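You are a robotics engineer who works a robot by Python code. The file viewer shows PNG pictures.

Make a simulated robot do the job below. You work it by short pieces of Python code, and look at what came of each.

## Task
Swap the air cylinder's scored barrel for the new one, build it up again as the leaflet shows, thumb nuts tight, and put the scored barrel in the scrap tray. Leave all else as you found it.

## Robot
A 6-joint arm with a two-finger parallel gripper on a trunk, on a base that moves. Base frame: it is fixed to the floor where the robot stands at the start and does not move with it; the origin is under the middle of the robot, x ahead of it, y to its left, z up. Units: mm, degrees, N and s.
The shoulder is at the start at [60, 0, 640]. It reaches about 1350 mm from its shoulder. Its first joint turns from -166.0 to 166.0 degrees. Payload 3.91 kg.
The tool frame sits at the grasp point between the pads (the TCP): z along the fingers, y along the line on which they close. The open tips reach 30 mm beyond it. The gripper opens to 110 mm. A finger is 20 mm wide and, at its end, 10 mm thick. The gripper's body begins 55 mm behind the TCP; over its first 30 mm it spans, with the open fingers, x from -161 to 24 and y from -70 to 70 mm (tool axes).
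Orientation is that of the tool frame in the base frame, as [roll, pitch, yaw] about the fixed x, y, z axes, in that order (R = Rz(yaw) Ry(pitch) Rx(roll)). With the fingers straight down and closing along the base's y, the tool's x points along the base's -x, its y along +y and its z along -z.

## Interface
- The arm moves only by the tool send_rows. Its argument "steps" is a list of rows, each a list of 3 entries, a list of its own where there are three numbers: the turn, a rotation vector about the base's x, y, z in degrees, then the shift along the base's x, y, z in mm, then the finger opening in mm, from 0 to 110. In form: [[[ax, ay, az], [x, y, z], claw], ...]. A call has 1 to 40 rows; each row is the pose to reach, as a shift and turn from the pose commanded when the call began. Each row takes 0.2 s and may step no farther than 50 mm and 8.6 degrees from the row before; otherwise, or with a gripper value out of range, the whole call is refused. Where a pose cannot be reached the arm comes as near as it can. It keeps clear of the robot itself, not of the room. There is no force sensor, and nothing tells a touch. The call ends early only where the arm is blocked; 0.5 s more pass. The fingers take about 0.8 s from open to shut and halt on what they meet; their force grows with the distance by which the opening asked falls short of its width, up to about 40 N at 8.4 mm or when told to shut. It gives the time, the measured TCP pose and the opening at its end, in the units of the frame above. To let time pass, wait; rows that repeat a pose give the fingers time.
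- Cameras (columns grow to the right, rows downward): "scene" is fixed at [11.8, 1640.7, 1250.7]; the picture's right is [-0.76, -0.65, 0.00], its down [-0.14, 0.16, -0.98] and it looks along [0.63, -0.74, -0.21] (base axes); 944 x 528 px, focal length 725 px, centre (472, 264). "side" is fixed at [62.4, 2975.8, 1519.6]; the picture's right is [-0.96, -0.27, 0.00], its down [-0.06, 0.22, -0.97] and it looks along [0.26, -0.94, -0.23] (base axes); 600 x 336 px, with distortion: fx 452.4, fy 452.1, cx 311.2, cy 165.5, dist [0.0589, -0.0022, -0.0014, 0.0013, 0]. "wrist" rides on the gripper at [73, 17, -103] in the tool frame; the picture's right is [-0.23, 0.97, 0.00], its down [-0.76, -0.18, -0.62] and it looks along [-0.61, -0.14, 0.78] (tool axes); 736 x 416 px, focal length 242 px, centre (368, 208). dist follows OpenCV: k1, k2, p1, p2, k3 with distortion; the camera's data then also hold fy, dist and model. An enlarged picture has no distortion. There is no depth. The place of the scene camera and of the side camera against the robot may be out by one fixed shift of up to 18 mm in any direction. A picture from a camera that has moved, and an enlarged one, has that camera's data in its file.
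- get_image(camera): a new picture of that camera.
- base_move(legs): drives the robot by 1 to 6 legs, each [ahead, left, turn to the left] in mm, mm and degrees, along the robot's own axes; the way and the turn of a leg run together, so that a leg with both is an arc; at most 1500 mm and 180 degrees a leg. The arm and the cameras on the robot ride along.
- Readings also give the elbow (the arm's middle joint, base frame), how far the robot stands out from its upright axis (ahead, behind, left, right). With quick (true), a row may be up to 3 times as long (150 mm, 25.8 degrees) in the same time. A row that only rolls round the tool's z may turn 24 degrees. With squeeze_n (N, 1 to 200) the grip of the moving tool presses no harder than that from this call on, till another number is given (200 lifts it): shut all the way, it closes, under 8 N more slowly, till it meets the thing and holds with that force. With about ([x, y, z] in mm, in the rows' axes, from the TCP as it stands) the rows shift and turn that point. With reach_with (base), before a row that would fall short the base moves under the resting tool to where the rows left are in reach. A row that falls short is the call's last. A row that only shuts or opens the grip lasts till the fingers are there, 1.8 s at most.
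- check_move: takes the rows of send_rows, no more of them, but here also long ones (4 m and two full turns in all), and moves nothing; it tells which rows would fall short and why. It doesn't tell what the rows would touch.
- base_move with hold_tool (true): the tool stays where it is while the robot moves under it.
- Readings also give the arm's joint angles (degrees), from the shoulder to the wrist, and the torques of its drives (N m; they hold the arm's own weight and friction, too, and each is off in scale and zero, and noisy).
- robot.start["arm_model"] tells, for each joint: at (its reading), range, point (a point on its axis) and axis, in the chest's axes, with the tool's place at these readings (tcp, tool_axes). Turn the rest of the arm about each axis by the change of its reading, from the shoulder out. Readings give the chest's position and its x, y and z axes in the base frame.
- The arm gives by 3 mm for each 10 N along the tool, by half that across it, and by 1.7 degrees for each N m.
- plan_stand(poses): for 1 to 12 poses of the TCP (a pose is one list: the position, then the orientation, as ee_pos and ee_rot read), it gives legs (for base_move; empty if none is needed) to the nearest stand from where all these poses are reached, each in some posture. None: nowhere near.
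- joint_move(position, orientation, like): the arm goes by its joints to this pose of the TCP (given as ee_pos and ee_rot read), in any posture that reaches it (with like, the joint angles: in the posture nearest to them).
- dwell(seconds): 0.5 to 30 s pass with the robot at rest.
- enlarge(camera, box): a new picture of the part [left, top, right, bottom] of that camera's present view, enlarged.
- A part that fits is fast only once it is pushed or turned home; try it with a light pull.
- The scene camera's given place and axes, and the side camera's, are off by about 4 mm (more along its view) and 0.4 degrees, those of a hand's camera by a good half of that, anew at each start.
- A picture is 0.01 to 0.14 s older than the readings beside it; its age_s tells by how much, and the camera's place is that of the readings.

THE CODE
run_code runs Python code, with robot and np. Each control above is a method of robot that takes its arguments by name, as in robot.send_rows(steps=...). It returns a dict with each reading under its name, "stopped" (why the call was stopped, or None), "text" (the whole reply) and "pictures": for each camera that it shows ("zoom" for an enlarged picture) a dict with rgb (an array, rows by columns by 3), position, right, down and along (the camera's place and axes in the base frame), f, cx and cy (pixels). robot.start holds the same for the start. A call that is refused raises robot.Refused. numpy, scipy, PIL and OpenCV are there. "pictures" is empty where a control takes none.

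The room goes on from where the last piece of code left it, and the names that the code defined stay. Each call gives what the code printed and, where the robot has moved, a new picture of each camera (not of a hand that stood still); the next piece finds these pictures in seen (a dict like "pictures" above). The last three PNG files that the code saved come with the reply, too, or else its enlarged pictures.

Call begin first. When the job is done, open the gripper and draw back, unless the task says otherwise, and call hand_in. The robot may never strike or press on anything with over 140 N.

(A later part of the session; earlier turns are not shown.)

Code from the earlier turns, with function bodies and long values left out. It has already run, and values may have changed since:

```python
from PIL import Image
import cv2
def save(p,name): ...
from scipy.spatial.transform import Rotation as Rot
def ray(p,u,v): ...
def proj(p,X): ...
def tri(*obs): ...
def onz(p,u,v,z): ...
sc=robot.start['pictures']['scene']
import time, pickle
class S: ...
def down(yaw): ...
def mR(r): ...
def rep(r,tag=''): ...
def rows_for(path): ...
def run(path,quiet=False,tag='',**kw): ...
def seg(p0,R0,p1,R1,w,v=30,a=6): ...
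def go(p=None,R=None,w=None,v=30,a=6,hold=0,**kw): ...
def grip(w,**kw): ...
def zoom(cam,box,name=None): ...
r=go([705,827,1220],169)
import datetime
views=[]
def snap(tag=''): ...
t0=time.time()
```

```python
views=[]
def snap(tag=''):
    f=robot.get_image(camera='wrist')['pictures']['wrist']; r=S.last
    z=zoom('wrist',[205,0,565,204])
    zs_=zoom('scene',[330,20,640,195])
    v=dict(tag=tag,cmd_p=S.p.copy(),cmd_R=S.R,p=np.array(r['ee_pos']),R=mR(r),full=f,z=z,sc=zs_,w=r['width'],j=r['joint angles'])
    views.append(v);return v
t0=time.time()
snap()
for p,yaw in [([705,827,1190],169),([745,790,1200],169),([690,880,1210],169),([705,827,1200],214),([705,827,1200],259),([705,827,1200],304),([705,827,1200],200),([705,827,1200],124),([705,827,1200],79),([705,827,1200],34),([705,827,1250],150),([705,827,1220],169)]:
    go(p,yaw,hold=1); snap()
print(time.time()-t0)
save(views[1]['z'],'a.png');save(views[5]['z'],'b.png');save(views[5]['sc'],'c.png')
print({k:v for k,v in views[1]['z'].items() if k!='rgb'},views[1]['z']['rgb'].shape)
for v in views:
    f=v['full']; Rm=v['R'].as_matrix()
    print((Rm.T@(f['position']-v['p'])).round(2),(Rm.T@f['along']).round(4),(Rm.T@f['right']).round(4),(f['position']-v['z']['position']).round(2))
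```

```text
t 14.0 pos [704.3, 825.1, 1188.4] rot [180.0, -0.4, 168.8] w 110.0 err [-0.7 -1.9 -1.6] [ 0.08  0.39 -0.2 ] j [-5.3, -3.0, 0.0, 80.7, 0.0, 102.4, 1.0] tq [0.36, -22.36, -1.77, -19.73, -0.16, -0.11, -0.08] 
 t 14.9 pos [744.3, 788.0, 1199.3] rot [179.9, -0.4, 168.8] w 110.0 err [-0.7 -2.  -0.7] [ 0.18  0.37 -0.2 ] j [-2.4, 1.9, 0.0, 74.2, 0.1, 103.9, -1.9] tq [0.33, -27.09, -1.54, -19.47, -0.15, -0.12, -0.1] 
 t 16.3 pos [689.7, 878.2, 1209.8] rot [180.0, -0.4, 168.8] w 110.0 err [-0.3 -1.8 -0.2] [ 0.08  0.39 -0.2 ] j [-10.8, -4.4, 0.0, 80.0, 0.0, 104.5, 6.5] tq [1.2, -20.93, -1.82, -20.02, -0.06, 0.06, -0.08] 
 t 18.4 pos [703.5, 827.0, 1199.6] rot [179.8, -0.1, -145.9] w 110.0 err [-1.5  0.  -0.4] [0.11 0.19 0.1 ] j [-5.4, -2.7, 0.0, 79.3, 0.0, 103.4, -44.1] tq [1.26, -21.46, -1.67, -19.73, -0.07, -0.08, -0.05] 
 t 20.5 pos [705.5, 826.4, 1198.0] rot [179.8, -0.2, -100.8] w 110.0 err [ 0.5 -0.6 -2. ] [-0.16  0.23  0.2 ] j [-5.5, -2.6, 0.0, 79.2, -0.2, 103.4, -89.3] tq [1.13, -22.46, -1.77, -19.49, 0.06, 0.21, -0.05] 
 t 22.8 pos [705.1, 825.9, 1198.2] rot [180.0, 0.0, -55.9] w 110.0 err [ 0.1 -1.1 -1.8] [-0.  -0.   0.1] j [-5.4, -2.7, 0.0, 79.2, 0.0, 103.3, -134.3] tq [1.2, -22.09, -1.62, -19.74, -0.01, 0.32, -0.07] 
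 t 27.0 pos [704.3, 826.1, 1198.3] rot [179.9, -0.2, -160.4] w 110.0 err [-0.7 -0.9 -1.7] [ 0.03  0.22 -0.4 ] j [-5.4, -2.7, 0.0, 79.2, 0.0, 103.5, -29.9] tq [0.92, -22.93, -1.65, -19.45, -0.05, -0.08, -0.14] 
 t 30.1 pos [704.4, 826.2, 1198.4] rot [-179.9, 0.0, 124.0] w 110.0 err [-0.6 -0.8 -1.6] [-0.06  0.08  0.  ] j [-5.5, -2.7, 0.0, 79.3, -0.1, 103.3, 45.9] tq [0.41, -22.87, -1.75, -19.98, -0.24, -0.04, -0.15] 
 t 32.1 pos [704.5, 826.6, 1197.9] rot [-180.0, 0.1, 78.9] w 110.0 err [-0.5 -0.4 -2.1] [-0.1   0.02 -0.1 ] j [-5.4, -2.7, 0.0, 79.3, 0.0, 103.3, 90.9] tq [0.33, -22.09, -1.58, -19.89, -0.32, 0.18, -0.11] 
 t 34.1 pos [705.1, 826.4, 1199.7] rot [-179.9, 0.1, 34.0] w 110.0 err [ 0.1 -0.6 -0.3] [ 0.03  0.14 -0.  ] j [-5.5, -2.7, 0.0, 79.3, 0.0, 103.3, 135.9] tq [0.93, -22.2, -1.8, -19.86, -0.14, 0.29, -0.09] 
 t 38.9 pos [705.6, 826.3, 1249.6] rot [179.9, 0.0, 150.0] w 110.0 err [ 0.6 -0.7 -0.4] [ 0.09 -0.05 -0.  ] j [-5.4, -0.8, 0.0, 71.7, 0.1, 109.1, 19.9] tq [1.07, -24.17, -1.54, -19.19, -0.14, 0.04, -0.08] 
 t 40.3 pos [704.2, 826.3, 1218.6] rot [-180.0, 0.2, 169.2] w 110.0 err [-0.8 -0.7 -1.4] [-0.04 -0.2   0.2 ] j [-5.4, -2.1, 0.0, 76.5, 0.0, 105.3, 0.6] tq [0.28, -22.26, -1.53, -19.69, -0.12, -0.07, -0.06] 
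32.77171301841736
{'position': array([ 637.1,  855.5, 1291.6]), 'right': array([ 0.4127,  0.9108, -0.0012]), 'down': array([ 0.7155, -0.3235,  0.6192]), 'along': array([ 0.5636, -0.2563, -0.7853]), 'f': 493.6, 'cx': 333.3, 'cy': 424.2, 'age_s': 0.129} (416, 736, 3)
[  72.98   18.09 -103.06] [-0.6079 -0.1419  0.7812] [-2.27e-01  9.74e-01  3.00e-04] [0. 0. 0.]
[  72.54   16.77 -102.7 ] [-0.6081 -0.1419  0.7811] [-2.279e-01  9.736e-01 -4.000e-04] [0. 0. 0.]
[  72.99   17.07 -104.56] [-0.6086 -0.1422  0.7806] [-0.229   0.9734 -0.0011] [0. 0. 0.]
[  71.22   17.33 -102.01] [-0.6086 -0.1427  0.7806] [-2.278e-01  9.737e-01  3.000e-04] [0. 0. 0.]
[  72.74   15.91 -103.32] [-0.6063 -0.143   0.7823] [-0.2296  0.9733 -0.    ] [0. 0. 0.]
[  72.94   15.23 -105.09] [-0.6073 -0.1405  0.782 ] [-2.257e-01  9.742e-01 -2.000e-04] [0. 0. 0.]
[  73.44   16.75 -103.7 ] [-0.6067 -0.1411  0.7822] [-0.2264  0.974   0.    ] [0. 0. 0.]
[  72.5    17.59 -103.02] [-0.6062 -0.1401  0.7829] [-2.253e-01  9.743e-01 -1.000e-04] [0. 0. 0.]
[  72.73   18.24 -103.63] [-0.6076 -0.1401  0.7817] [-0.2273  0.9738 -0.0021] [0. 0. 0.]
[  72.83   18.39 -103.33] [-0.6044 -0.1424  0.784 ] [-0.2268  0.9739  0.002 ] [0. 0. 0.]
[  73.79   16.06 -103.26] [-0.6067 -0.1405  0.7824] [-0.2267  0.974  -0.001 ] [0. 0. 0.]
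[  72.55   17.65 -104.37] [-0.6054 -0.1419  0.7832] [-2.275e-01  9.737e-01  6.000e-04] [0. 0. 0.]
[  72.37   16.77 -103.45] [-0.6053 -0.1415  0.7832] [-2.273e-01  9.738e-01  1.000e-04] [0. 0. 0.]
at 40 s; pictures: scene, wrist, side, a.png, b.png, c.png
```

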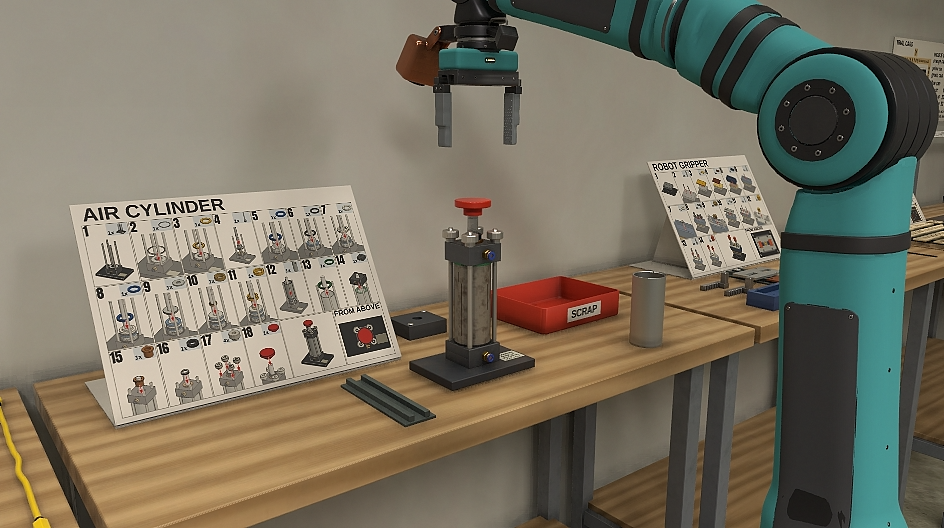

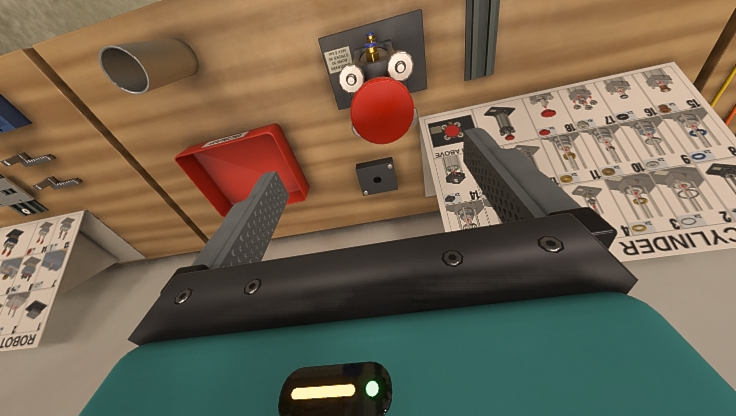

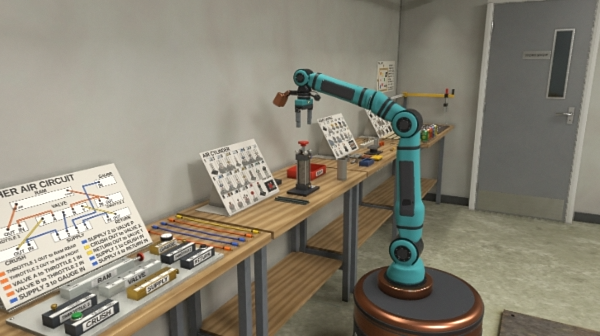

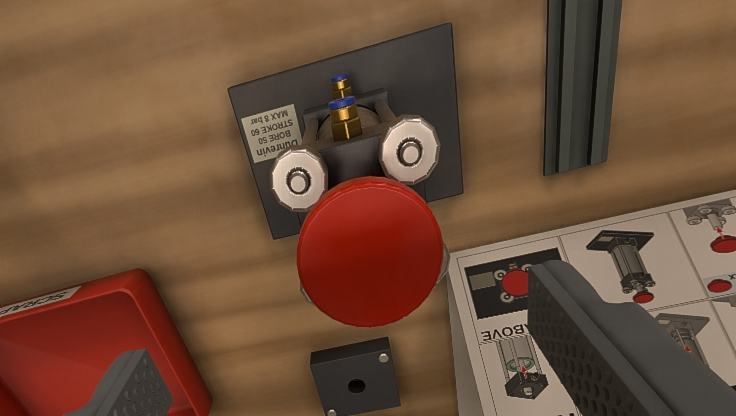

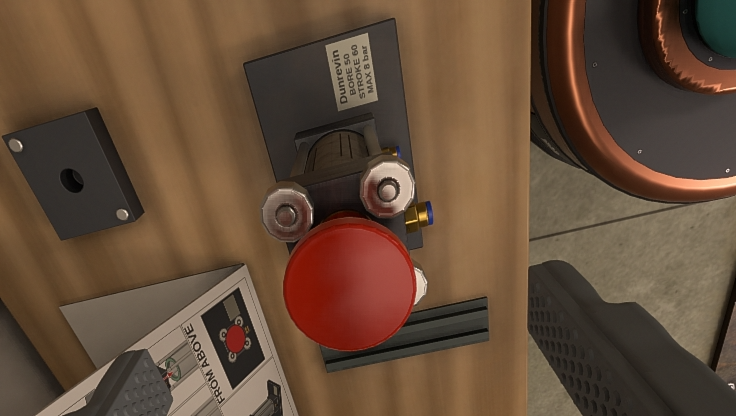

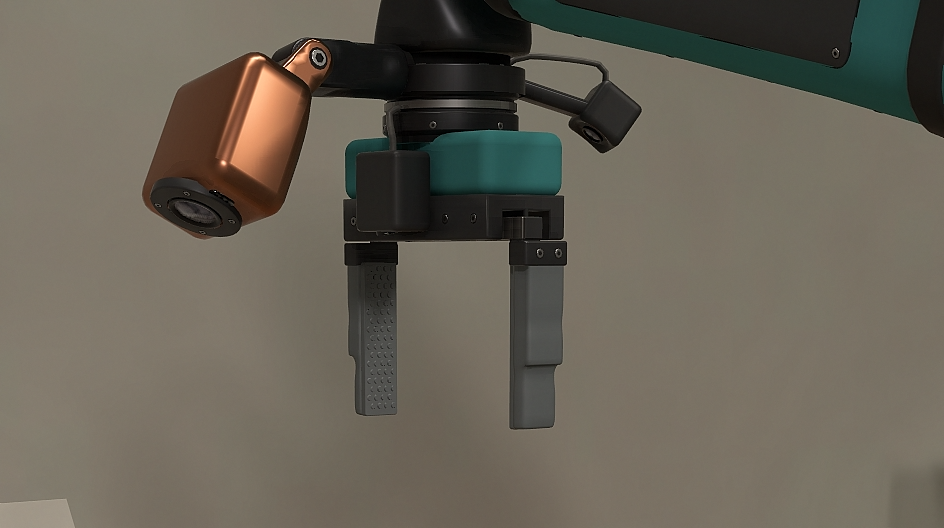

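```python
from scipy.optimize import least_squares
from scipy.sparse import lil_matrix
def camR(p): return np.stack([p['right'],p['down'],p['along']],1)
# nominal mounting
Tc=np.mean([v['R'].as_matrix().T@(v['full']['position']-v['p']) for v in views],0)
Rc=Rot.concatenate([v['R'].inv()*Rot.from_matrix(camR(v['full'])) for v in views]).mean()
print(Tc,Rc.as_matrix().round(4))
for v in views:
    R2=Rot.from_matrix(camR(v['full']))*Rc.inv(); p2=v['full']['position']-R2.apply(Tc)
    print((p2-v['cmd_p']).round(1),(v['p']-v['cmd_p']).round(1),(R2*v['cmd_R'].inv()).as_rotvec(degrees=True).round(2),(v['R']*v['cmd_R'].inv()).as_rotvec(degrees=True).round(2))
    v['p0']=(p2+v['p'])/2; v['R0']=Rot.concatenate([R2,v['R']]).mean()
gm=np.full((416,736),255,np.uint8)
cv2.fillPoly(gm,[np.array([[60,416],[122,338],[168,260],[225,200],[262,165],[282,165],[296,195],[275,248],[490,218],[456,165],[456,122],[480,120],[525,145],[585,198],[620,225],[645,285],[736,370],[736,416]])],0)
sift=cv2.SIFT_create(contrastThreshold=0.015)
def feats(p,up=1):
    g=cv2.cvtColor(np.asarray(p['rgb']).astype(np.uint8),cv2.COLOR_RGB2GRAY)
    k,d=sift.detectAndCompute(g,None)
    uv=np.array([x.pt for x in k])+0.5-0.25
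    n=(uv-[p['cx'],p['cy']])/p['f']
    q=(n*242.1+[368,208]).astype(int).clip([0,0],[735,415]); ok=gm[q[:,1],q[:,0]]>0
    return n[ok],d[ok],np.full(ok.sum(),1/p['f'])
for v in views:
    a=feats(v['z']);b=feats(v['full'])
    q=b[0]*242.1+[368,208]; out=~((q[:,0]>205)&(q[:,0]<565)&(q[:,1]<204))
    v['n']=np.vstack([a[0],b[0][out]]);v['d']=np.vstack([a[1],b[1][out]]);v['s']=np.r_[a[2],b[2][out]]
    print(len(a[0]),out.sum(),end='; ')
```

```text
[  72.73913303   17.06488891 -103.4995475 ] [[-2.273e-01 -7.616e-01 -6.069e-01]
 [ 9.738e-01 -1.778e-01 -1.415e-01]
 [-1.000e-04 -6.231e-01  7.821e-01]]
[-1.1 -2.  -1.7] [-1.2 -3.  -1.4] [ 0.12  0.31 -0.19] [ 0.18  0.37 -0.2 ]
[-0.4 -2.3 -2.3] [-0.7 -1.9 -1.6] [ 0.05  0.29 -0.24] [ 0.08  0.39 -0.2 ]
[-0.7 -2.1  0.5] [-0.7 -2.  -0.7] [ 0.17  0.23 -0.3 ] [ 0.18  0.37 -0.2 ]
[ 1.4 -2.  -1.5] [-0.3 -1.8 -0.2] [-0.    0.27 -0.23] [ 0.08  0.39 -0.2 ]
[-0.8 -1.1 -0.6] [-1.5  0.  -0.4] [ 0.1   0.21 -0.04] [0.11 0.19 0.1 ]
[ 2.2 -1.1 -0.4] [ 0.5 -0.6 -2. ] [-0.14  0.23  0.29] [-0.16  0.23  0.2 ]
[ 0.7 -1.5 -1.6] [ 0.1 -1.1 -1.8] [-0.01 -0.01  0.15] [-0.  -0.   0.1]
[-0.8 -0.2 -2.3] [-0.7 -0.9 -1.7] [ 0.01  0.3  -0.28] [ 0.03  0.22 -0.4 ]
[ 0.6 -0.1 -1.4] [-0.6 -0.8 -1.6] [-0.04 -0.03  0.  ] [-0.06  0.08  0.  ]
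[ 0.8 -0.2 -2.5] [-0.5 -0.4 -2.1] [ 0.1   0.06 -0.08] [-0.1   0.02 -0.1 ]
[ 0.5  0.7 -0.6] [ 0.1 -0.6 -0.3] [-0.01  0.1   0.03] [ 0.03  0.14 -0.  ]
[ 0.9 -0.2  0.3] [ 0.6 -0.7 -0.4] [ 0.12  0.05 -0.02] [ 0.09 -0.05 -0.  ]
[-0.7 -1.  -1.6] [-0.8 -0.7 -1.4] [-0.01 -0.09  0.2 ] [-0.04 -0.2   0.2 ]
551 862; 509 830; 503 767; 614 825; 551 356; 562 499; 722 982; 436 439; 625 485; 420 468; 404 684; 616 1036; 530 827;
at 40 s; pictures: none, as the robot has not moved
```

```python
def campose(p,R,Tc_=None,Rc_=None):
    Tc_=Tc if Tc_ is None else Tc_; Rc_=Rc if Rc_ is None else Rc_
    return p+R.apply(Tc_),(R*Rc_).as_matrix()
bf=cv2.BFMatcher()
par={}
def find(a):
    while par.setdefault(a,a)!=a: a=par[a]
    return a
def tri_n(obs,poses):
    A=np.zeros((3,3));b=np.zeros(3)
    for i,n in obs:
        o,M=poses[i];d=M@np.r_[n,1];d/=np.linalg.norm(d);P=np.eye(3)-np.outer(d,d);A+=P;b+=P@o
    X=np.linalg.solve(A+1e-9*np.eye(3),b);e=[]
    for i,n in obs:
        o,M=poses[i];c=M.T@(X-o);e.append(np.linalg.norm(c[:2]/c[2]-n) if c[2]>20 else 9)
    return X,max(e),np.linalg.eigvalsh(A)[0]
poses=[campose(v['p0'],v['R0']) for v in views]
for i in range(len(views)):
    for j in range(i+1,len(views)):
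        m=bf.knnMatch(views[i]['d'],views[j]['d'],k=2);c=0
        for a,b in m:
            if a.distance<0.75*b.distance:
                X,e,l=tri_n([(i,views[i]['n'][a.queryIdx]),(j,views[j]['n'][a.trainIdx])],poses)
                if e<0.012: par[find((i,a.queryIdx))]=find((j,a.trainIdx));c+=1
from collections import defaultdict
tr=defaultdict(list)
for a in list(par): tr[find(a)].append(a)
tracks=[];X0=[]
for t in tr.values():
    if len(t)<3 or len({i for i,_ in t})<len(t): continue
    X,e,l=tri_n([(i,views[i]['n'][k]) for i,k in t],poses)
    if e<0.015 and l>0.004 and X[2]>780: tracks.append(t);X0.append(X)
X0=np.array(X0);print(len(tracks),np.bincount([i for t in tracks for i,_ in t]))
oi=np.array([i for t in tracks for i,_ in t]);op=np.array([n for n,t in enumerate(tracks) for _ in t])
on=np.array([views[i]['n'][k] for t in tracks for i,k in t]);os_=np.array([views[i]['s'][k] for t in tracks for i,k in t])
NV=len(views)
P0=np.array([v['p0'] for v in views]);R0=Rot.concatenate([v['R0'] for v in views])
def unpack(x):
    T=Tc+x[:3];Rr=Rot.from_rotvec(x[3:6],degrees=True)*Rc
    d=x[6:6+6*NV].reshape(NV,6);return T,Rr,P0+d[:,:3],Rot.from_rotvec(d[:,3:],degrees=True)*R0,x[6+6*NV:].reshape(-1,3),d
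def res(x):
    T,Rr,P,R,X,d=unpack(x)
    o=P+R.apply(T);M=(R*Rr).as_matrix()
    c=np.einsum('nji,nj->ni',M[oi],X[op]-o[oi])
    e=(c[:,:2]/c[:,2:]-on)/os_[:,None]/0.4
    en=np.linalg.norm(e,axis=1,keepdims=True)+1e-9; e=e*np.sqrt(np.log1p(en**2/2)*2)/en
    return np.r_[x[:3]/2.0,x[3:6]/0.25,(d/np.array([.4,.4,.4,.06,.06,.06])).ravel(),e.ravel()]
x0=np.r_[np.zeros(6+6*NV),X0.ravel()]
Sp=lil_matrix((len(res(x0)),len(x0)),dtype=int);n0=6+6*NV
for k in range(n0):Sp[k,k]=1
for k in range(len(oi)):
    for q in (n0+2*k,n0+2*k+1):
        Sp[q,:6]=1;Sp[q,6+6*oi[k]:12+6*oi[k]]=1;Sp[q,n0+3*op[k]:n0+3*op[k]+3]=1
import scipy.sparse as sps, scipy.sparse.linalg as spl
from scipy.optimize._numdiff import approx_derivative, group_columns
def lm(res,x,Sp,it=40):
    Sp=sps.csr_matrix(Sp);g=group_columns(Sp);lam=1e-3;f=res(x)
    for _ in range(it):
        J=approx_derivative(res,x,method='2-point',abs_step=1e-5,sparsity=(Sp,g));H=(J.T@J).tocsc();b=J.T@f
        for _ in range(8):
            dx=spl.spsolve(H+lam*sps.diags(H.diagonal()),-b);f2=res(x+dx)
            if f2@f2<f@f: x=x+dx;f=f2;lam/=10;break
            lam*=10
    return x,f,H
t0=time.time();x,f,H=lm(res,x0,Sp,30);print(time.time()-t0,np.median(abs(f[n0:]))*0.4)
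T,Rr,P,R,X,d=unpack(x);print(x[:6].round(3),T);print(d.round(2))
C=np.linalg.inv(H.toarray());print(np.sqrt(np.diag(C)[:6]))
for k,v in enumerate(views): print((P[k]-v['cmd_p']).round(2),(R[k]*v['cmd_R'].inv()).as_rotvec(degrees=True).round(2))
print(np.histogram(X[:,2],bins=np.arange(840,880,2)))
```

```text
706 [431 417 371 356 142 105 137 149  97  15   8 290 451]
4.132642030715942 0.07827130724115419
[-2.657 -0.616  0.068  0.191 -0.096  0.114] [  70.08180994   16.44859306 -103.43109853]
[[-0.04  0.34  0.46  0.   -0.04 -0.03]
 [-0.46 -0.1   0.86  0.06 -0.02 -0.02]
 [ 0.35 -0.03 -0.98  0.02 -0.02  0.03]
 [-0.24  0.6  -0.23 -0.04 -0.01 -0.  ]
 [ 0.46 -0.3  -0.58 -0.06 -0.07 -0.08]
 [-0.07 -0.24 -0.04 -0.04  0.03 -0.37]
 [-0.47  0.23  0.23  0.02  0.04  0.13]
 [ 0.27 -0.08  0.99 -0.01 -0.01  0.06]
 [-0.22 -0.    0.    0.01  0.02  0.16]
 [ 0.02  0.22  0.05  0.01  0.02  0.06]
 [ 0.18 -0.2  -0.23 -0.02 -0.02  0.03]
 [-0.18 -0.22 -0.95  0.05  0.09  0.03]
 [ 0.39 -0.2   0.41  0.   -0.04  0.  ]]
[0.43372784 0.3473635  1.99797742 0.03149722 0.04221205 0.19643795]
[-1.19 -2.18 -1.1 ] [ 0.15  0.3  -0.23]
[-1.01 -2.21 -1.08] [ 0.12  0.32 -0.24]
[-0.36 -2.07 -1.06] [ 0.19  0.28 -0.22]
[ 0.33 -1.31 -1.09] [-0.    0.33 -0.22]
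[-0.7  -0.87 -1.08] [ 0.04  0.14 -0.05]
[ 1.26 -1.07 -1.24] [-0.19  0.27 -0.12]
[-0.06 -1.1  -1.48] [0.01 0.04 0.26]
[-0.48 -0.63 -1.  ] [ 0.01  0.25 -0.28]
[-0.23 -0.46 -1.52] [-0.04  0.05  0.16]
[ 0.15 -0.09 -2.24] [ 0.01  0.06 -0.03]
[ 0.48 -0.14 -0.67] [-0.01  0.1   0.04]
[ 0.55 -0.69 -0.98] [0.16 0.09 0.03]
[-0.35 -1.05 -1.08] [-0.02 -0.18  0.2 ]
(array([ 3,  4,  1, 14,  7, 13,  8,  9,  6, 10, 10,  7, 21, 43,  9,  8,  8,
        7,  6]), array([840, 842, 844, 846, 848, 850, 852, 854, 856, 858, 860, 862, 864,
       866, 868, 870, 872, 874, 876, 878]))
at 40 s; pictures: none, as the robot has not moved
```

```python
def tilt(yaw,rx=0,ry=0):  # tilt about the tool's own axes
    return down(yaw)*Rot.from_euler('xy',[rx,ry],degrees=True)
plist=[([705,827,1190],down(y)) for y in (189,209,229,249,269,289,309,279,239,185,149,129,109,89,69,49,29,59,99,139)]
plist+=[([690,830,1200],tilt(169,0,20)),([660,835,1190],tilt(169,0,35)),([705,827,1200],tilt(169,20,0)),([705,827,1200],tilt(169,-20,0)),([715,827,1200],tilt(169,0,-8))]
print([Rx.apply([0,0,1]).round(2) for _,Rx in plist[-5:]])
for p,Rx in plist[:20]:
    go(p,Rx,hold=1,quiet=True); snap()
rep(S.last)
```

```text
[array([-0.34,  0.07, -0.94]), array([-0.56,  0.11, -0.82]), array([-0.07, -0.34, -0.94]), array([ 0.07,  0.34, -0.94]), array([ 0.14, -0.03, -0.99])]
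 t 68.8 pos [704.7, 827.6, 1188.6] rot [-179.8, -0.1, 139.0] w 110.0 err [-0.3  0.6 -1.4] [-0.09  0.21  0.  ] j [-5.6, -3.0, 0.0, 80.7, -0.2, 102.3, 31.0] tq [0.99, -22.71, -1.56, -19.71, -0.11, -0.05, -0.12]
at 69 s; pictures: scene, wrist, side, 150_zoom.png, 153_zoom.png, 154_zoom.png
```

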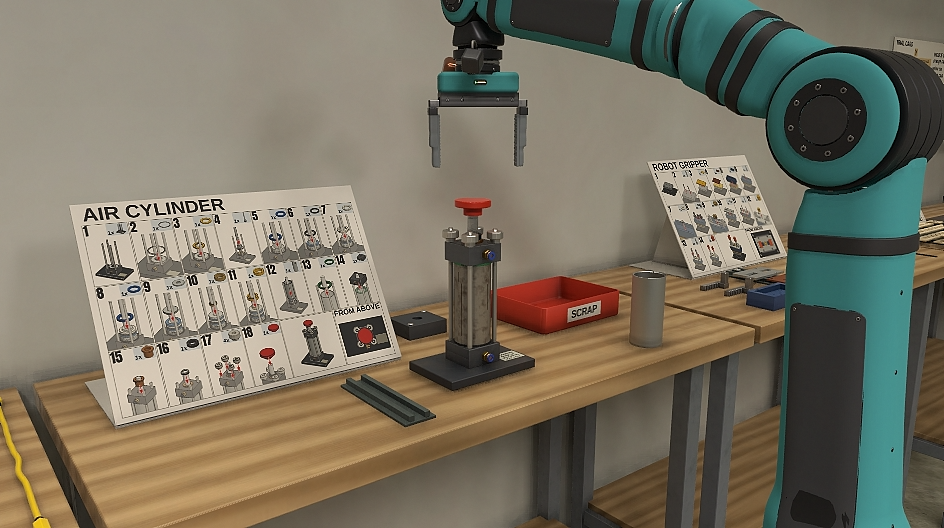

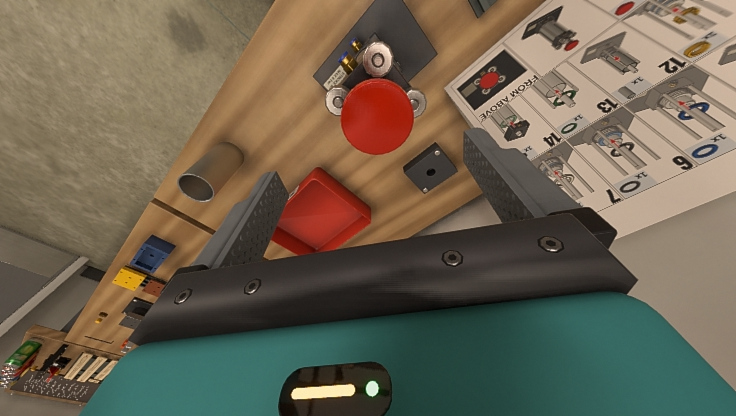

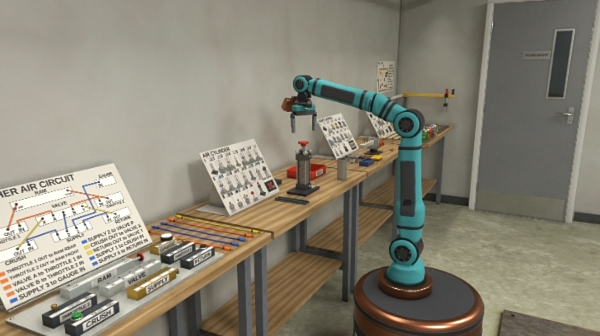

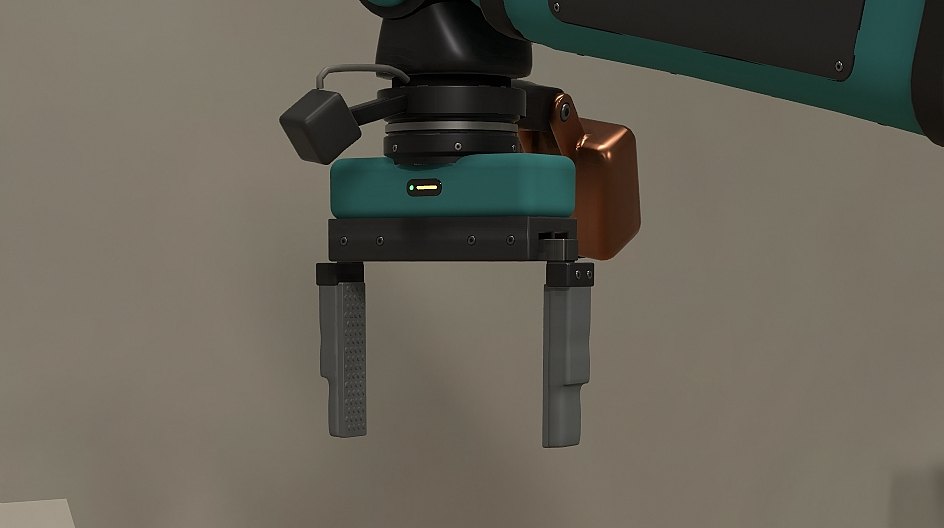

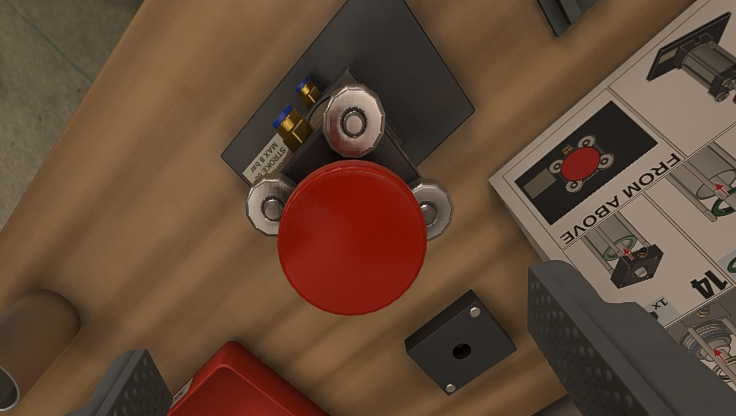

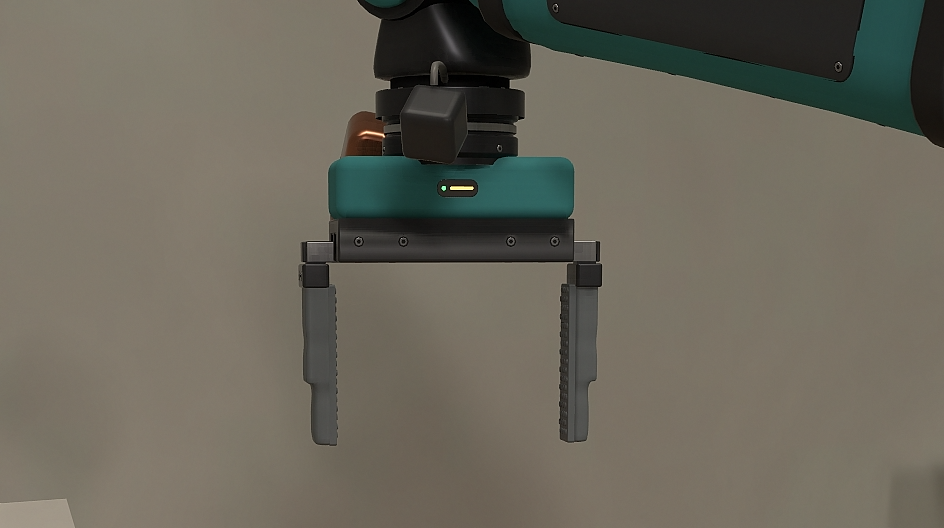

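```python
for p,Rx in [([705,827,1205],tilt(169,20,0)),([705,827,1205],tilt(169,-20,0)),([705,827,1200],tilt(169,0,8)),([690,830,1190],tilt(169,0,-15)),([660,836,1180],tilt(169,0,-30)),([620,843,1180],tilt(169,0,-15)),([705,827,1200],tilt(169))]:
    go(p,Rx,hold=1,quiet=True); snap()
rep(S.last)
fing={}
for w in (110,60,26,0):
    r=grip(w)
    fing[w]=dict(w=r['width'],wr=zoom('wrist',[250,100,500,241]),sc=zoom('scene',[400,50,560,170]),p=r['ee_pos'],R=mR(r))
save(fing[26]['wr'],'a.png');save(fing[0]['wr'],'b.png');save(fing[26]['sc'],'c.png')
for k in ('wr','sc'):print({a:b for a,b in fing[26][k].items() if a!='rgb'})
```

```text
t 78.9 pos [704.8, 826.6, 1198.3] rot [180.0, -0.1, 169.0] w 110.0 err [-0.2 -0.4 -1.7] [0.02 0.1  0.  ] j [-5.5, -2.7, 0.0, 79.3, 0.1, 103.4, 1.0] tq [0.98, -22.78, -1.43, -19.96, -0.04, -0.06, -0.12] 
 t 79.1 pos [704.9, 826.3, 1198.0] rot [180.0, -0.1, 169.0] w 110.0 err [-0.1 -0.7 -2. ] [0.02 0.1  0.  ] j [-5.4, -2.7, 0.0, 79.3, 0.1, 103.4, 0.9] tq [0.91, -23.1, -1.74, -19.63, -0.09, -0.12, -0.11] 
 t 80.0 pos [704.7, 826.6, 1199.7] rot [180.0, -0.2, 169.0] w 59.5 err [-0.3 -0.4 -0.3] [0.04 0.2  0.  ] j [-5.5, -2.6, 0.0, 79.2, 0.1, 103.5, 1.0] tq [1.19, -23.3, -1.53, -19.6, -0.02, -0.14, -0.15] 
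 t 80.6 pos [705.3, 826.6, 1198.3] rot [179.9, -0.2, 168.9] w 25.6 err [ 0.3 -0.4 -1.7] [ 0.14  0.18 -0.1 ] j [-5.4, -2.6, 0.0, 79.1, 0.1, 103.6, 0.9] tq [0.83, -23.03, -1.69, -20.02, -0.12, -0.03, -0.12] 
 t 81.2 pos [704.8, 826.8, 1198.3] rot [-179.9, 0.0, 168.9] w 0.0 err [-0.2 -0.2 -1.7] [-0.1   0.02 -0.1 ] j [-5.6, -2.7, 0.0, 79.3, -0.3, 103.2, 1.0] tq [0.58, -22.21, -1.69, -19.67, -0.19, -0.1, -0.09] 
{'position': array([ 637.7,  857.5, 1302.7]), 'right': array([4.094e-01, 9.124e-01, 4.000e-04]), 'down': array([ 0.7171, -0.322 ,  0.6182]), 'along': array([ 0.5641, -0.2528, -0.7861]), 'f': 712.6, 'cx': 347.4, 'cy': 318.4, 'age_s': 0.111}
{'position': array([  11.8, 1640.7, 1250.7]), 'right': array([-0.7602, -0.6497,  0.    ]), 'down': array([-0.1387,  0.1623, -0.977 ]), 'along': array([ 0.6347, -0.7427, -0.2135]), 'f': 3191.5, 'cx': 436.8, 'cy': 941.6, 'age_s': 0.14}
at 81 s; pictures: scene, wrist, side, a.png, b.png, c.png
```

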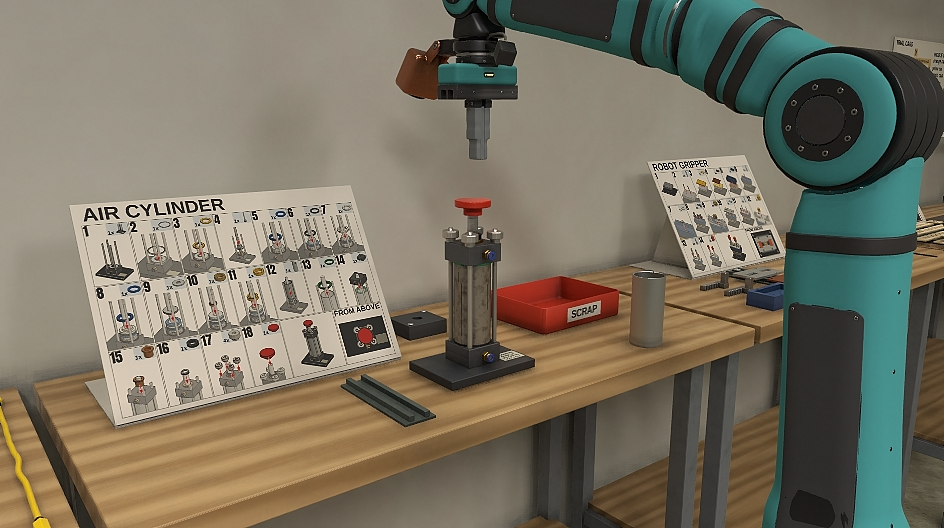

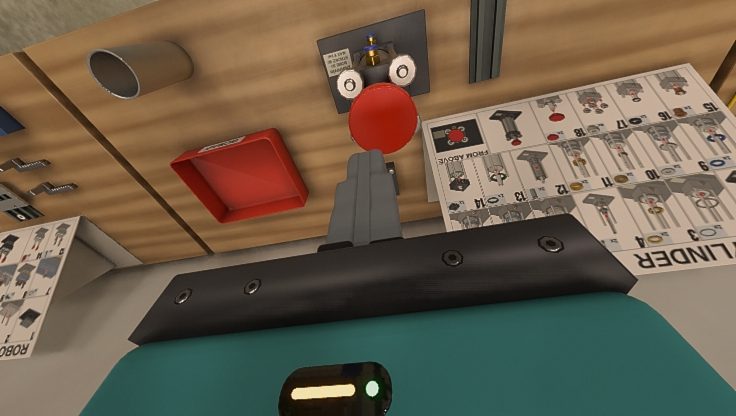

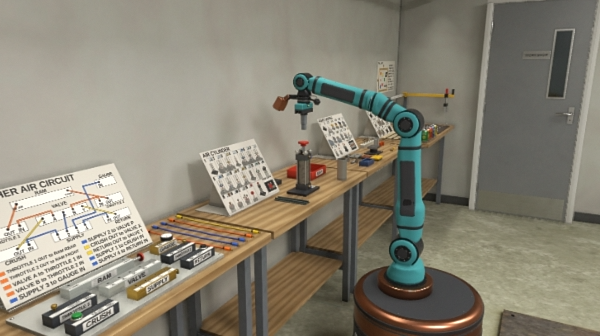

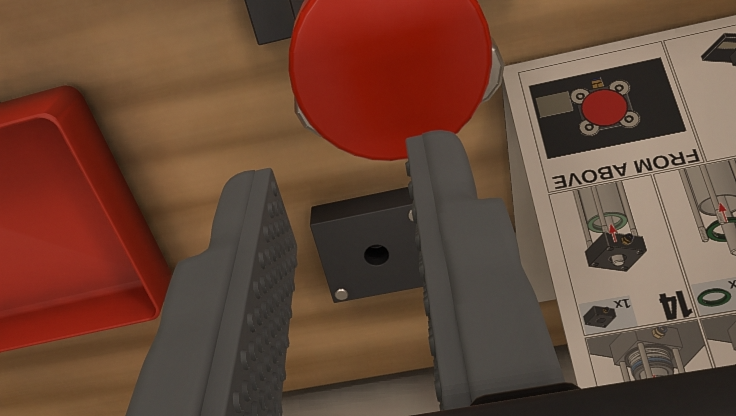

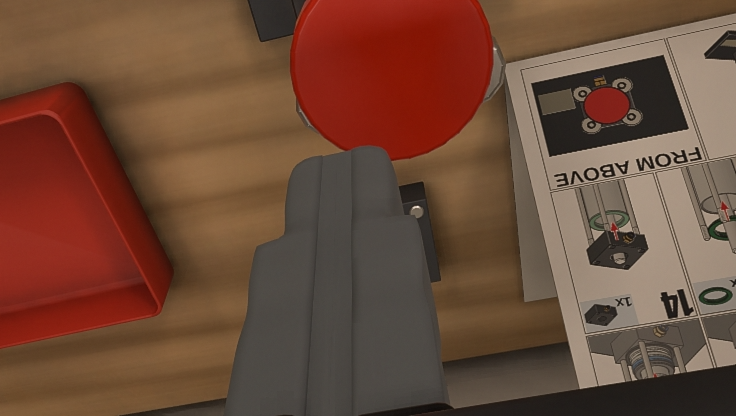

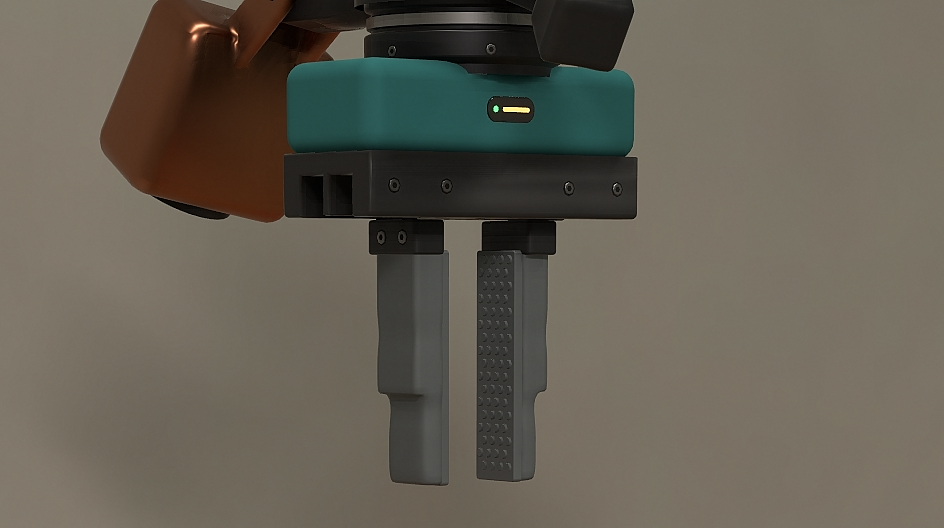

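```python
Tc=np.mean([v['R'].as_matrix().T@(v['full']['position']-v['p']) for v in views],0)
Rc=Rot.concatenate([v['R'].inv()*Rot.from_matrix(camR(v['full'])) for v in views]).mean()
Tn,Rn=Tc.copy(),Rc
print(Tn)
for v in views:
    R2=Rot.from_matrix(camR(v['full']))*Rc.inv(); p2=v['full']['position']-R2.apply(Tc)
    v['p0']=(p2+v['p'])/2; v['R0']=Rot.concatenate([R2,v['R']]).mean()
    if 'n' not in v:
        a=feats(v['z']);b=feats(v['full'])
        q=b[0]*242.1+[368,208]; out=~((q[:,0]>205)&(q[:,0]<565)&(q[:,1]<204))
        v['n']=np.vstack([a[0],b[0][out]]);v['d']=np.vstack([a[1],b[1][out]]);v['s']=np.r_[a[2],b[2][out]]
def build(poses,thr):
    global par
    par={}
    for i in range(len(views)):
        for j in range(i+1,len(views)):
            if (views[i]['R0']*views[j]['R0'].inv()).magnitude()>1.3: continue
            m=bf.knnMatch(views[i]['d'],views[j]['d'],k=2)
            for a,b in m:
                if a.distance<0.7*b.distance:
                    X,e,l=tri_n([(i,views[i]['n'][a.queryIdx]),(j,views[j]['n'][a.trainIdx])],poses)
                    if e<thr: par[find((i,a.queryIdx))]=find((j,a.trainIdx))
    tr=defaultdict(list)
    for a in list(par): tr[find(a)].append(a)
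    tracks=[];X0=[]
    for t in tr.values():
        if len(t)<4 or len({i for i,_ in t})<len(t): continue
        X,e,l=tri_n([(i,views[i]['n'][k]) for i,k in t],poses)
        if e<thr*1.5 and l>0.006 and -50<X[2]<1300: tracks.append(t);X0.append(X)
    return tracks,np.array(X0)
t0=time.time()
tracks,X0=build([campose(v['p0'],v['R0'],T,Rr) for v in views],0.006)
print(time.time()-t0,len(tracks),np.bincount([i for t in tracks for i,_ in t]))
```

```text
[  72.80441238   16.87114704 -103.53816772]
30.22501850128174 759 [322 294 258 254 127 115 102 123  96  26  10 180 324 120 134 125 125 120
 105  96 107 136 120  99 106  65  22  21  13  14  23  39 125 106 181 190
 286 180 249 310]
at 81 s; pictures: none, as the robot has not moved
```

```python
oi=np.array([i for t in tracks for i,_ in t]);op=np.array([n for n,t in enumerate(tracks) for _ in t])
on=np.array([views[i]['n'][k] for t in tracks for i,k in t]);os_=np.array([views[i]['s'][k] for t in tracks for i,k in t])
NV=len(views)
P0=np.array([v['p0'] for v in views]);R0=Rot.concatenate([v['R0'] for v in views])
x0=np.r_[np.zeros(6+6*NV),X0.ravel()];x0[:6]=x[:6]
Sp=lil_matrix((len(res(x0)),len(x0)),dtype=int);n0=6+6*NV
for k in range(n0):Sp[k,k]=1
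for k in range(len(oi)):
    for q in (n0+2*k,n0+2*k+1):
        Sp[q,:6]=1;Sp[q,6+6*oi[k]:12+6*oi[k]]=1;Sp[q,n0+3*op[k]:n0+3*op[k]+3]=1
t0=time.time();x,f,H=lm(res,x0,Sp,15);print(time.time()-t0,np.median(abs(f[n0:]))*0.4)
T,Rr,P,R,X,d=unpack(x);print(x[:6].round(3),T);print(d.std(0))
lu=spl.splu(H);print([np.sqrt(lu.solve(np.eye(len(x),1,-k)[:,0])[k]).round(3) for k in range(6)])
for k,v in enumerate(views):
    v['P']=P[k];v['RR']=R[k]
    print(k,round(v['cmd_R'].as_euler('xyz',degrees=True)[2]),(P[k]-v['cmd_p']).round(2),(R[k]*v['cmd_R'].inv()).as_rotvec(degrees=True).round(2),d[k].round(2))
def fixcam(pic,p=None,R=None):
    "wrist picture with the calibrated mounting, at tool pose p,R (default: the pose the picture itself implies)"
    if p is None:
        R=Rot.from_matrix(camR(pic))*Rn.inv(); p=pic['position']-R.apply(Tn)
    M=(R*Rr).as_matrix();q=dict(pic);q.update(position=np.array(p)+R.apply(T),right=M[:,0],down=M[:,1],along=M[:,2],tp=np.array(p),tR=R);return q
def toolcam(pic): return fixcam(pic,np.zeros(3),Rot.identity())
print(proj(toolcam(fing[26]['wr']),[[10,12.8,30],[10,-12.8,30],[-10,-12.8,30]]))
print(proj(toolcam(fing[0]['wr']),[[10,0,30],[10,0,0],[10,0,-20]]))
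```

```text
8.078097343444824 0.10994509945381048
[-1.597 -0.27   1.003  0.203 -0.156 -0.045] [  71.20756093   16.60151953 -102.53510686]
[0.51389059 0.49181439 0.47880028 0.06647504 0.0812418  0.18555835]
[np.float64(0.283), np.float64(0.173), np.float64(0.72), np.float64(0.018), np.float64(0.023), np.float64(0.071)]
0 169 [-1.13 -1.96 -1.1 ] [ 0.13  0.29 -0.25] [-0.02  0.48  0.49 -0.02 -0.05 -0.05]
1 169 [-0.93 -2.08 -1.35] [ 0.11  0.31 -0.26] [-0.41 -0.06  0.61  0.04 -0.04 -0.04]
2 169 [ 0.19 -2.   -1.16] [ 0.18  0.29 -0.23] [ 0.86 -0.05 -1.06  0.01 -0.02  0.02]
3 169 [-0.08 -0.81 -1.31] [-0.04  0.27 -0.25] [-0.69  1.02 -0.43 -0.07 -0.07 -0.02]
4 -146 [-0.31 -0.59 -0.96] [ 0.05  0.17 -0.05] [ 0.88 -0.11 -0.43 -0.05 -0.03 -0.07]
5 -101 [ 0.86 -0.54 -1.27] [-0.18  0.19 -0.13] [-0.39  0.25 -0.05 -0.02 -0.05 -0.37]
6 -56 [-0.1  -0.48 -1.5 ] [0.02 0.05 0.28] [-0.42  0.88  0.24  0.03  0.06  0.16]
7 -160 [-0.2  -0.57 -1.16] [ 0.04  0.26 -0.3 ] [ 0.57 -0.11  0.85  0.02  0.    0.04]
8 124 [-0.5  -0.51 -1.64] [-0.02  0.03  0.08] [-0.58 -0.08 -0.1   0.02 -0.    0.08]
9 79 [-0.35 -0.33 -2.15] [ 0.    0.07 -0.03] [-0.57  0.02  0.16 -0.    0.03  0.06]
10 34 [ 0.44  0.24 -0.68] [0.04 0.08 0.08] [ 0.11  0.27 -0.22  0.03 -0.03  0.07]
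11 150 [ 0.37 -0.65 -0.7 ] [ 0.15  0.08 -0.01] [-0.43 -0.25 -0.64  0.05  0.07  0.01]
12 169 [-0.31 -0.88 -1.09] [-0.03 -0.19  0.18] [ 0.39 -0.11  0.42 -0.01 -0.05 -0.01]
13 -171 [ 0.82 -0.94 -1.4 ] [-0.2   0.13 -0.19] [ 0.5   0.38 -0.27  0.07  0.01 -0.38]
14 -151 [ 0.07 -0.24 -1.4 ] [-0.03 -0.06 -0.19] [ 0.03  0.62 -0.41 -0.   -0.02 -0.12]
15 -131 [-0.46 -0.47 -1.23] [-0.09  0.1  -0.29] [ 0.34 -0.84 -0.67 -0.1  -0.02 -0.15]
16 -111 [-0.14 -0.27 -1.44] [-0.14  0.11 -0.34] [-0.75 -0.18 -0.02  0.05  0.06 -0.24]
17 -91 [ 0.32 -1.07 -1.41] [-0.19  0.16 -0.41] [ 0.59 -0.52  0.1   0.01  0.05 -0.22]
18 -71 [ 0.01 -0.36 -1.38] [-0.17  0.15 -0.45] [-0.22  0.13 -0.68 -0.02  0.03 -0.29]
19 -51 [-0.2  -0.76 -1.62] [-0.13  0.15  0.01] [-0.56 -0.35 -0.31  0.01  0.01  0.  ]
20 -81 [-0.48 -0.3  -1.68] [0.05 0.33 0.45] [-0.52 -0.33  0.53  0.02  0.    0.45]
21 -121 [-0.01 -0.73 -1.39] [0.05 0.3  0.49] [ 0.05 -0.16 -0.04  0.02 -0.    0.26]
22 -175 [-0.38 -0.87 -1.43] [0.12 0.11 0.29] [-0.72 -0.13  0.63 -0.04  0.05  0.44]
23 149 [-0.22 -0.47 -1.21] [0.2  0.17 0.15] [-0.45  0.3  -0.06 -0.    0.03  0.39]
24 129 [ 0.18 -0.33 -1.06] [0.05 0.06 0.09] [-0.04  0.55  0.8   0.03 -0.03  0.21]
25 109 [-0.33 -0.87 -1.69] [0.1  0.01 0.1 ] [ 0.09 -0.4  -0.21  0.03 -0.03  0.04]
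26 89 [-0.22 -0.6  -1.4 ] [0.16 0.06 0.18] [ 0.86  0.22 -0.35 -0.07 -0.08  0.17]
27 69 [-0.63 -0.44 -1.61] [-0.07 -0.04  0.12] [ 0.35  0.33 -0.04 -0.01 -0.03  0.12]
28 49 [ 0.29 -1.22 -1.97] [-0.05  0.06  0.12] [-0.2   0.29 -0.11  0.03  0.06  0.09]
29 29 [-0.06 -0.   -1.75] [-0.11  0.17  0.08] [ 0.36  0.18  0.29  0.05 -0.01 -0.04]
30 59 [-0.28 -0.56 -1.4 ] [ 0.1  0.2 -0.1] [-0.07 -0.17  0.26 -0.03 -0.05 -0.13]
31 99 [ 0.03 -0.59 -0.91] [-0.21  0.07 -0.37] [ 0.49  0.2  -0.21  0.06  0.09 -0.14]
32 139 [ 0.39 -0.   -1.31] [-0.15  0.17 -0.28] [ 0.37 -0.86 -0.22 -0.02 -0.02 -0.23]
33 169 [-0.41 -0.85 -1.16] [-0.07  0.13  0.1 ] [-0.51 -0.79 -0.15  0.06  0.02 -0.02]
34 169 [-0.2  -1.13 -0.46] [ 0.07 -0.02  0.12] [ 0.57 -1.07 -0.77 -0.28  0.08  0.04]
35 169 [ 0.4  -0.91 -1.4 ] [ 0.12  0.09 -0.18] [ 0.83  0.36  0.12  0.2  -0.08 -0.06]
36 169 [ 0.08 -0.68 -0.79] [ 0.1   0.54 -0.07] [-0.47  0.53  1.15 -0.05  0.33  0.03]
37 169 [ 0.7  -0.88 -1.91] [ 0.    0.09 -0.05] [ 0.23 -0.57 -0.23 -0.   -0.01 -0.02]
38 169 [-0.18 -0.42 -1.41] [ 0.06 -0.28 -0.07] [ 0.5  -0.79  0.36 -0.02 -0.28 -0.04]
39 169 [-1.13  0.82 -0.33] [ 0.1   0.11 -0.07] [-0.95  0.91  0.68  0.04  0.01 -0.07]
[[400.44046809 137.83785264]
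 [276.44143156 164.4416415 ]
 [302.48434992 245.35142655]]
[[337.64349469 151.31083975]
 [335.25137741 230.48488083]
 [333.05894705 303.04970567]]
at 81 s; pictures: none, as the robot has not moved
```

```python
def draw(pic,pts=(),lines=(),name=None,col=(0,255,0)):
    im=np.ascontiguousarray(np.asarray(pic['rgb']).astype(np.uint8)).copy()
    for X in pts:
        u=proj(pic,X)-0.5; cv2.drawMarker(im,(int(round(u[0])),int(round(u[1]))),col,cv2.MARKER_CROSS,7,1)
    for L in lines:
        u=(proj(pic,np.array(L))-0.5)*16
        cv2.polylines(im,[u.round().astype(np.int32)],False,col,1,cv2.LINE_AA,4)
    if name: Image.fromarray(im).save(name)
    return im
def circ(c,r,n=72,ax=None):
    a=np.linspace(0,2*np.pi,n+1);return np.asarray(c,float)+r*np.stack([np.cos(a),np.sin(a),0*a],1)
ims=[]
for w in (110,60,26,0):
    q=toolcam(fing[w]['wr']);h=fing[w]['w']/2
    ims.append(draw(q,lines=[[[10,s*h,-20],[10,s*h,30],[-10,s*h,30],[-10,s*h,-20]] for s in (1,-1)]))
Image.fromarray(np.vstack([np.hstack(ims[:2]),np.hstack(ims[2:])])).save('a.png')
```

```text
at 81 s; pictures: a.png
```

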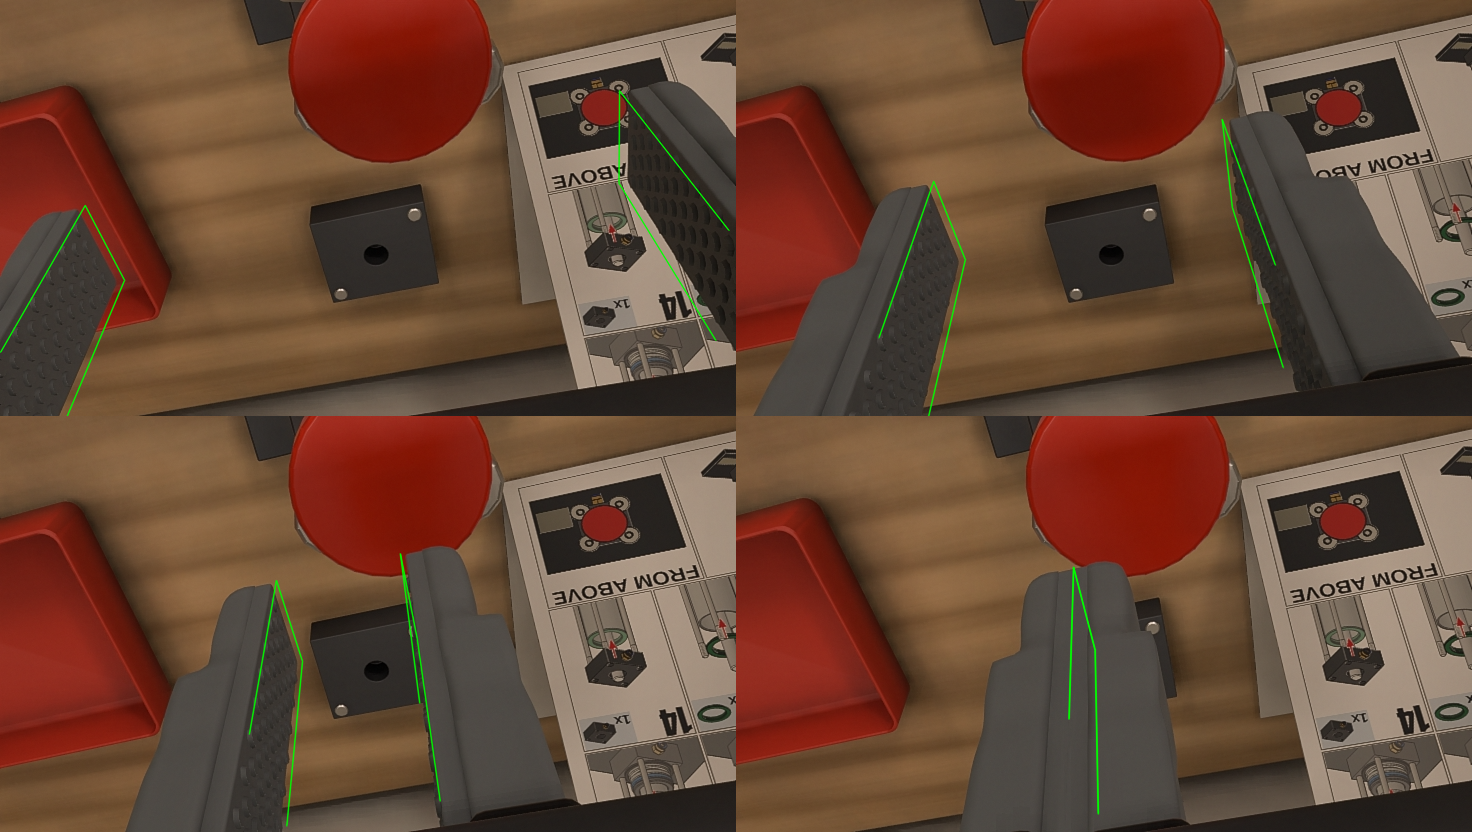

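```python
grip(70,quiet=True)
scz=[zoom('scene',b) for b in ([60,180,260,300],[220,170,420,290],[80,290,280,430],[230,280,430,400],[440,290,620,390],[630,150,800,290],[720,220,900,320])]
TD=np.array([views[i]['d'][k] for t in tracks for i,k in t]);TI=op.copy()
pairs=[]
for z in scz:
    g=cv2.cvtColor(np.asarray(z['rgb']).astype(np.uint8),cv2.COLOR_RGB2GRAY)
    k,dd=sift.detectAndCompute(g,None);uv=np.array([q.pt for q in k])+0.25
    pr=proj(z,X)
    for n,t in enumerate(tracks):
        near=np.where(np.linalg.norm(uv-pr[n],axis=1)<z['f']*0.02)[0]
        if len(near)<2: continue
        D=np.linalg.norm(TD[TI==n][:,None]-dd[near][None],axis=2).min(0);o=np.argsort(D)
        if D[o[0]]<0.7*D[o[1]] and D[o[0]]<280: pairs.append((X[n],(uv[near[o[0]]]-[z['cx'],z['cy']])/z['f'],len(t)))
print(len(pairs))
PX=np.array([p[0] for p in pairs]);PN=np.array([p[1] for p in pairs])
Ms=Rot.from_matrix(camR(sc))
def sres(y):
    c=(Rot.from_rotvec(y[3:],degrees=True)*Ms).inv().apply(PX-sc['position']-y[:3])
    return np.r_[((c[:,:2]/c[:,2:]-PN)*1000).ravel(),y[:3]/12,y[3:]/0.5]
o=least_squares(sres,np.zeros(6),loss='cauchy',f_scale=0.7);print(o.x)
e=o.fun[:-6].reshape(-1,2);ok=np.linalg.norm(e,axis=1)<1.5;print(ok.sum(),e[ok].std(0),PX[ok].min(0),PX[ok].max(0))
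ysc=o.x
def fixsc(pic):
    M=(Rot.from_rotvec(ysc[3:],degrees=True)*Ms).as_matrix();q=dict(pic);q.update(position=sc['position']+ysc[:3],right=M[:,0],down=M[:,1],along=M[:,2]);return q
def fingerlines(p,R,w):
    h=w/2+1
    return [p+R.apply([[10,s*h,-20],[10,s*h,30],[-10,s*h,30],[-10,s*h,-20]]) for s in (1,-1)]
ims=[draw(fixsc(views[k]['sc']),lines=fingerlines(views[k]['P'],views[k]['RR'],110))[250:500,280:680] for k in (1,5,8,32)]
Image.fromarray(np.vstack([np.hstack(ims[:2]),np.hstack(ims[2:])])).resize((1600,1000)).save('a.png')
```

```text
273
[-1.0000447   3.70167661 -5.11741588 -0.10093985 -0.00745006  0.279021  ]
195 [0.55818399 0.44528445] [ 717.78832431 -107.68862332  848.85263126] [1028.42378701 1243.00658421 1108.63422829]
at 82 s; pictures: scene, wrist, side, a.png
```

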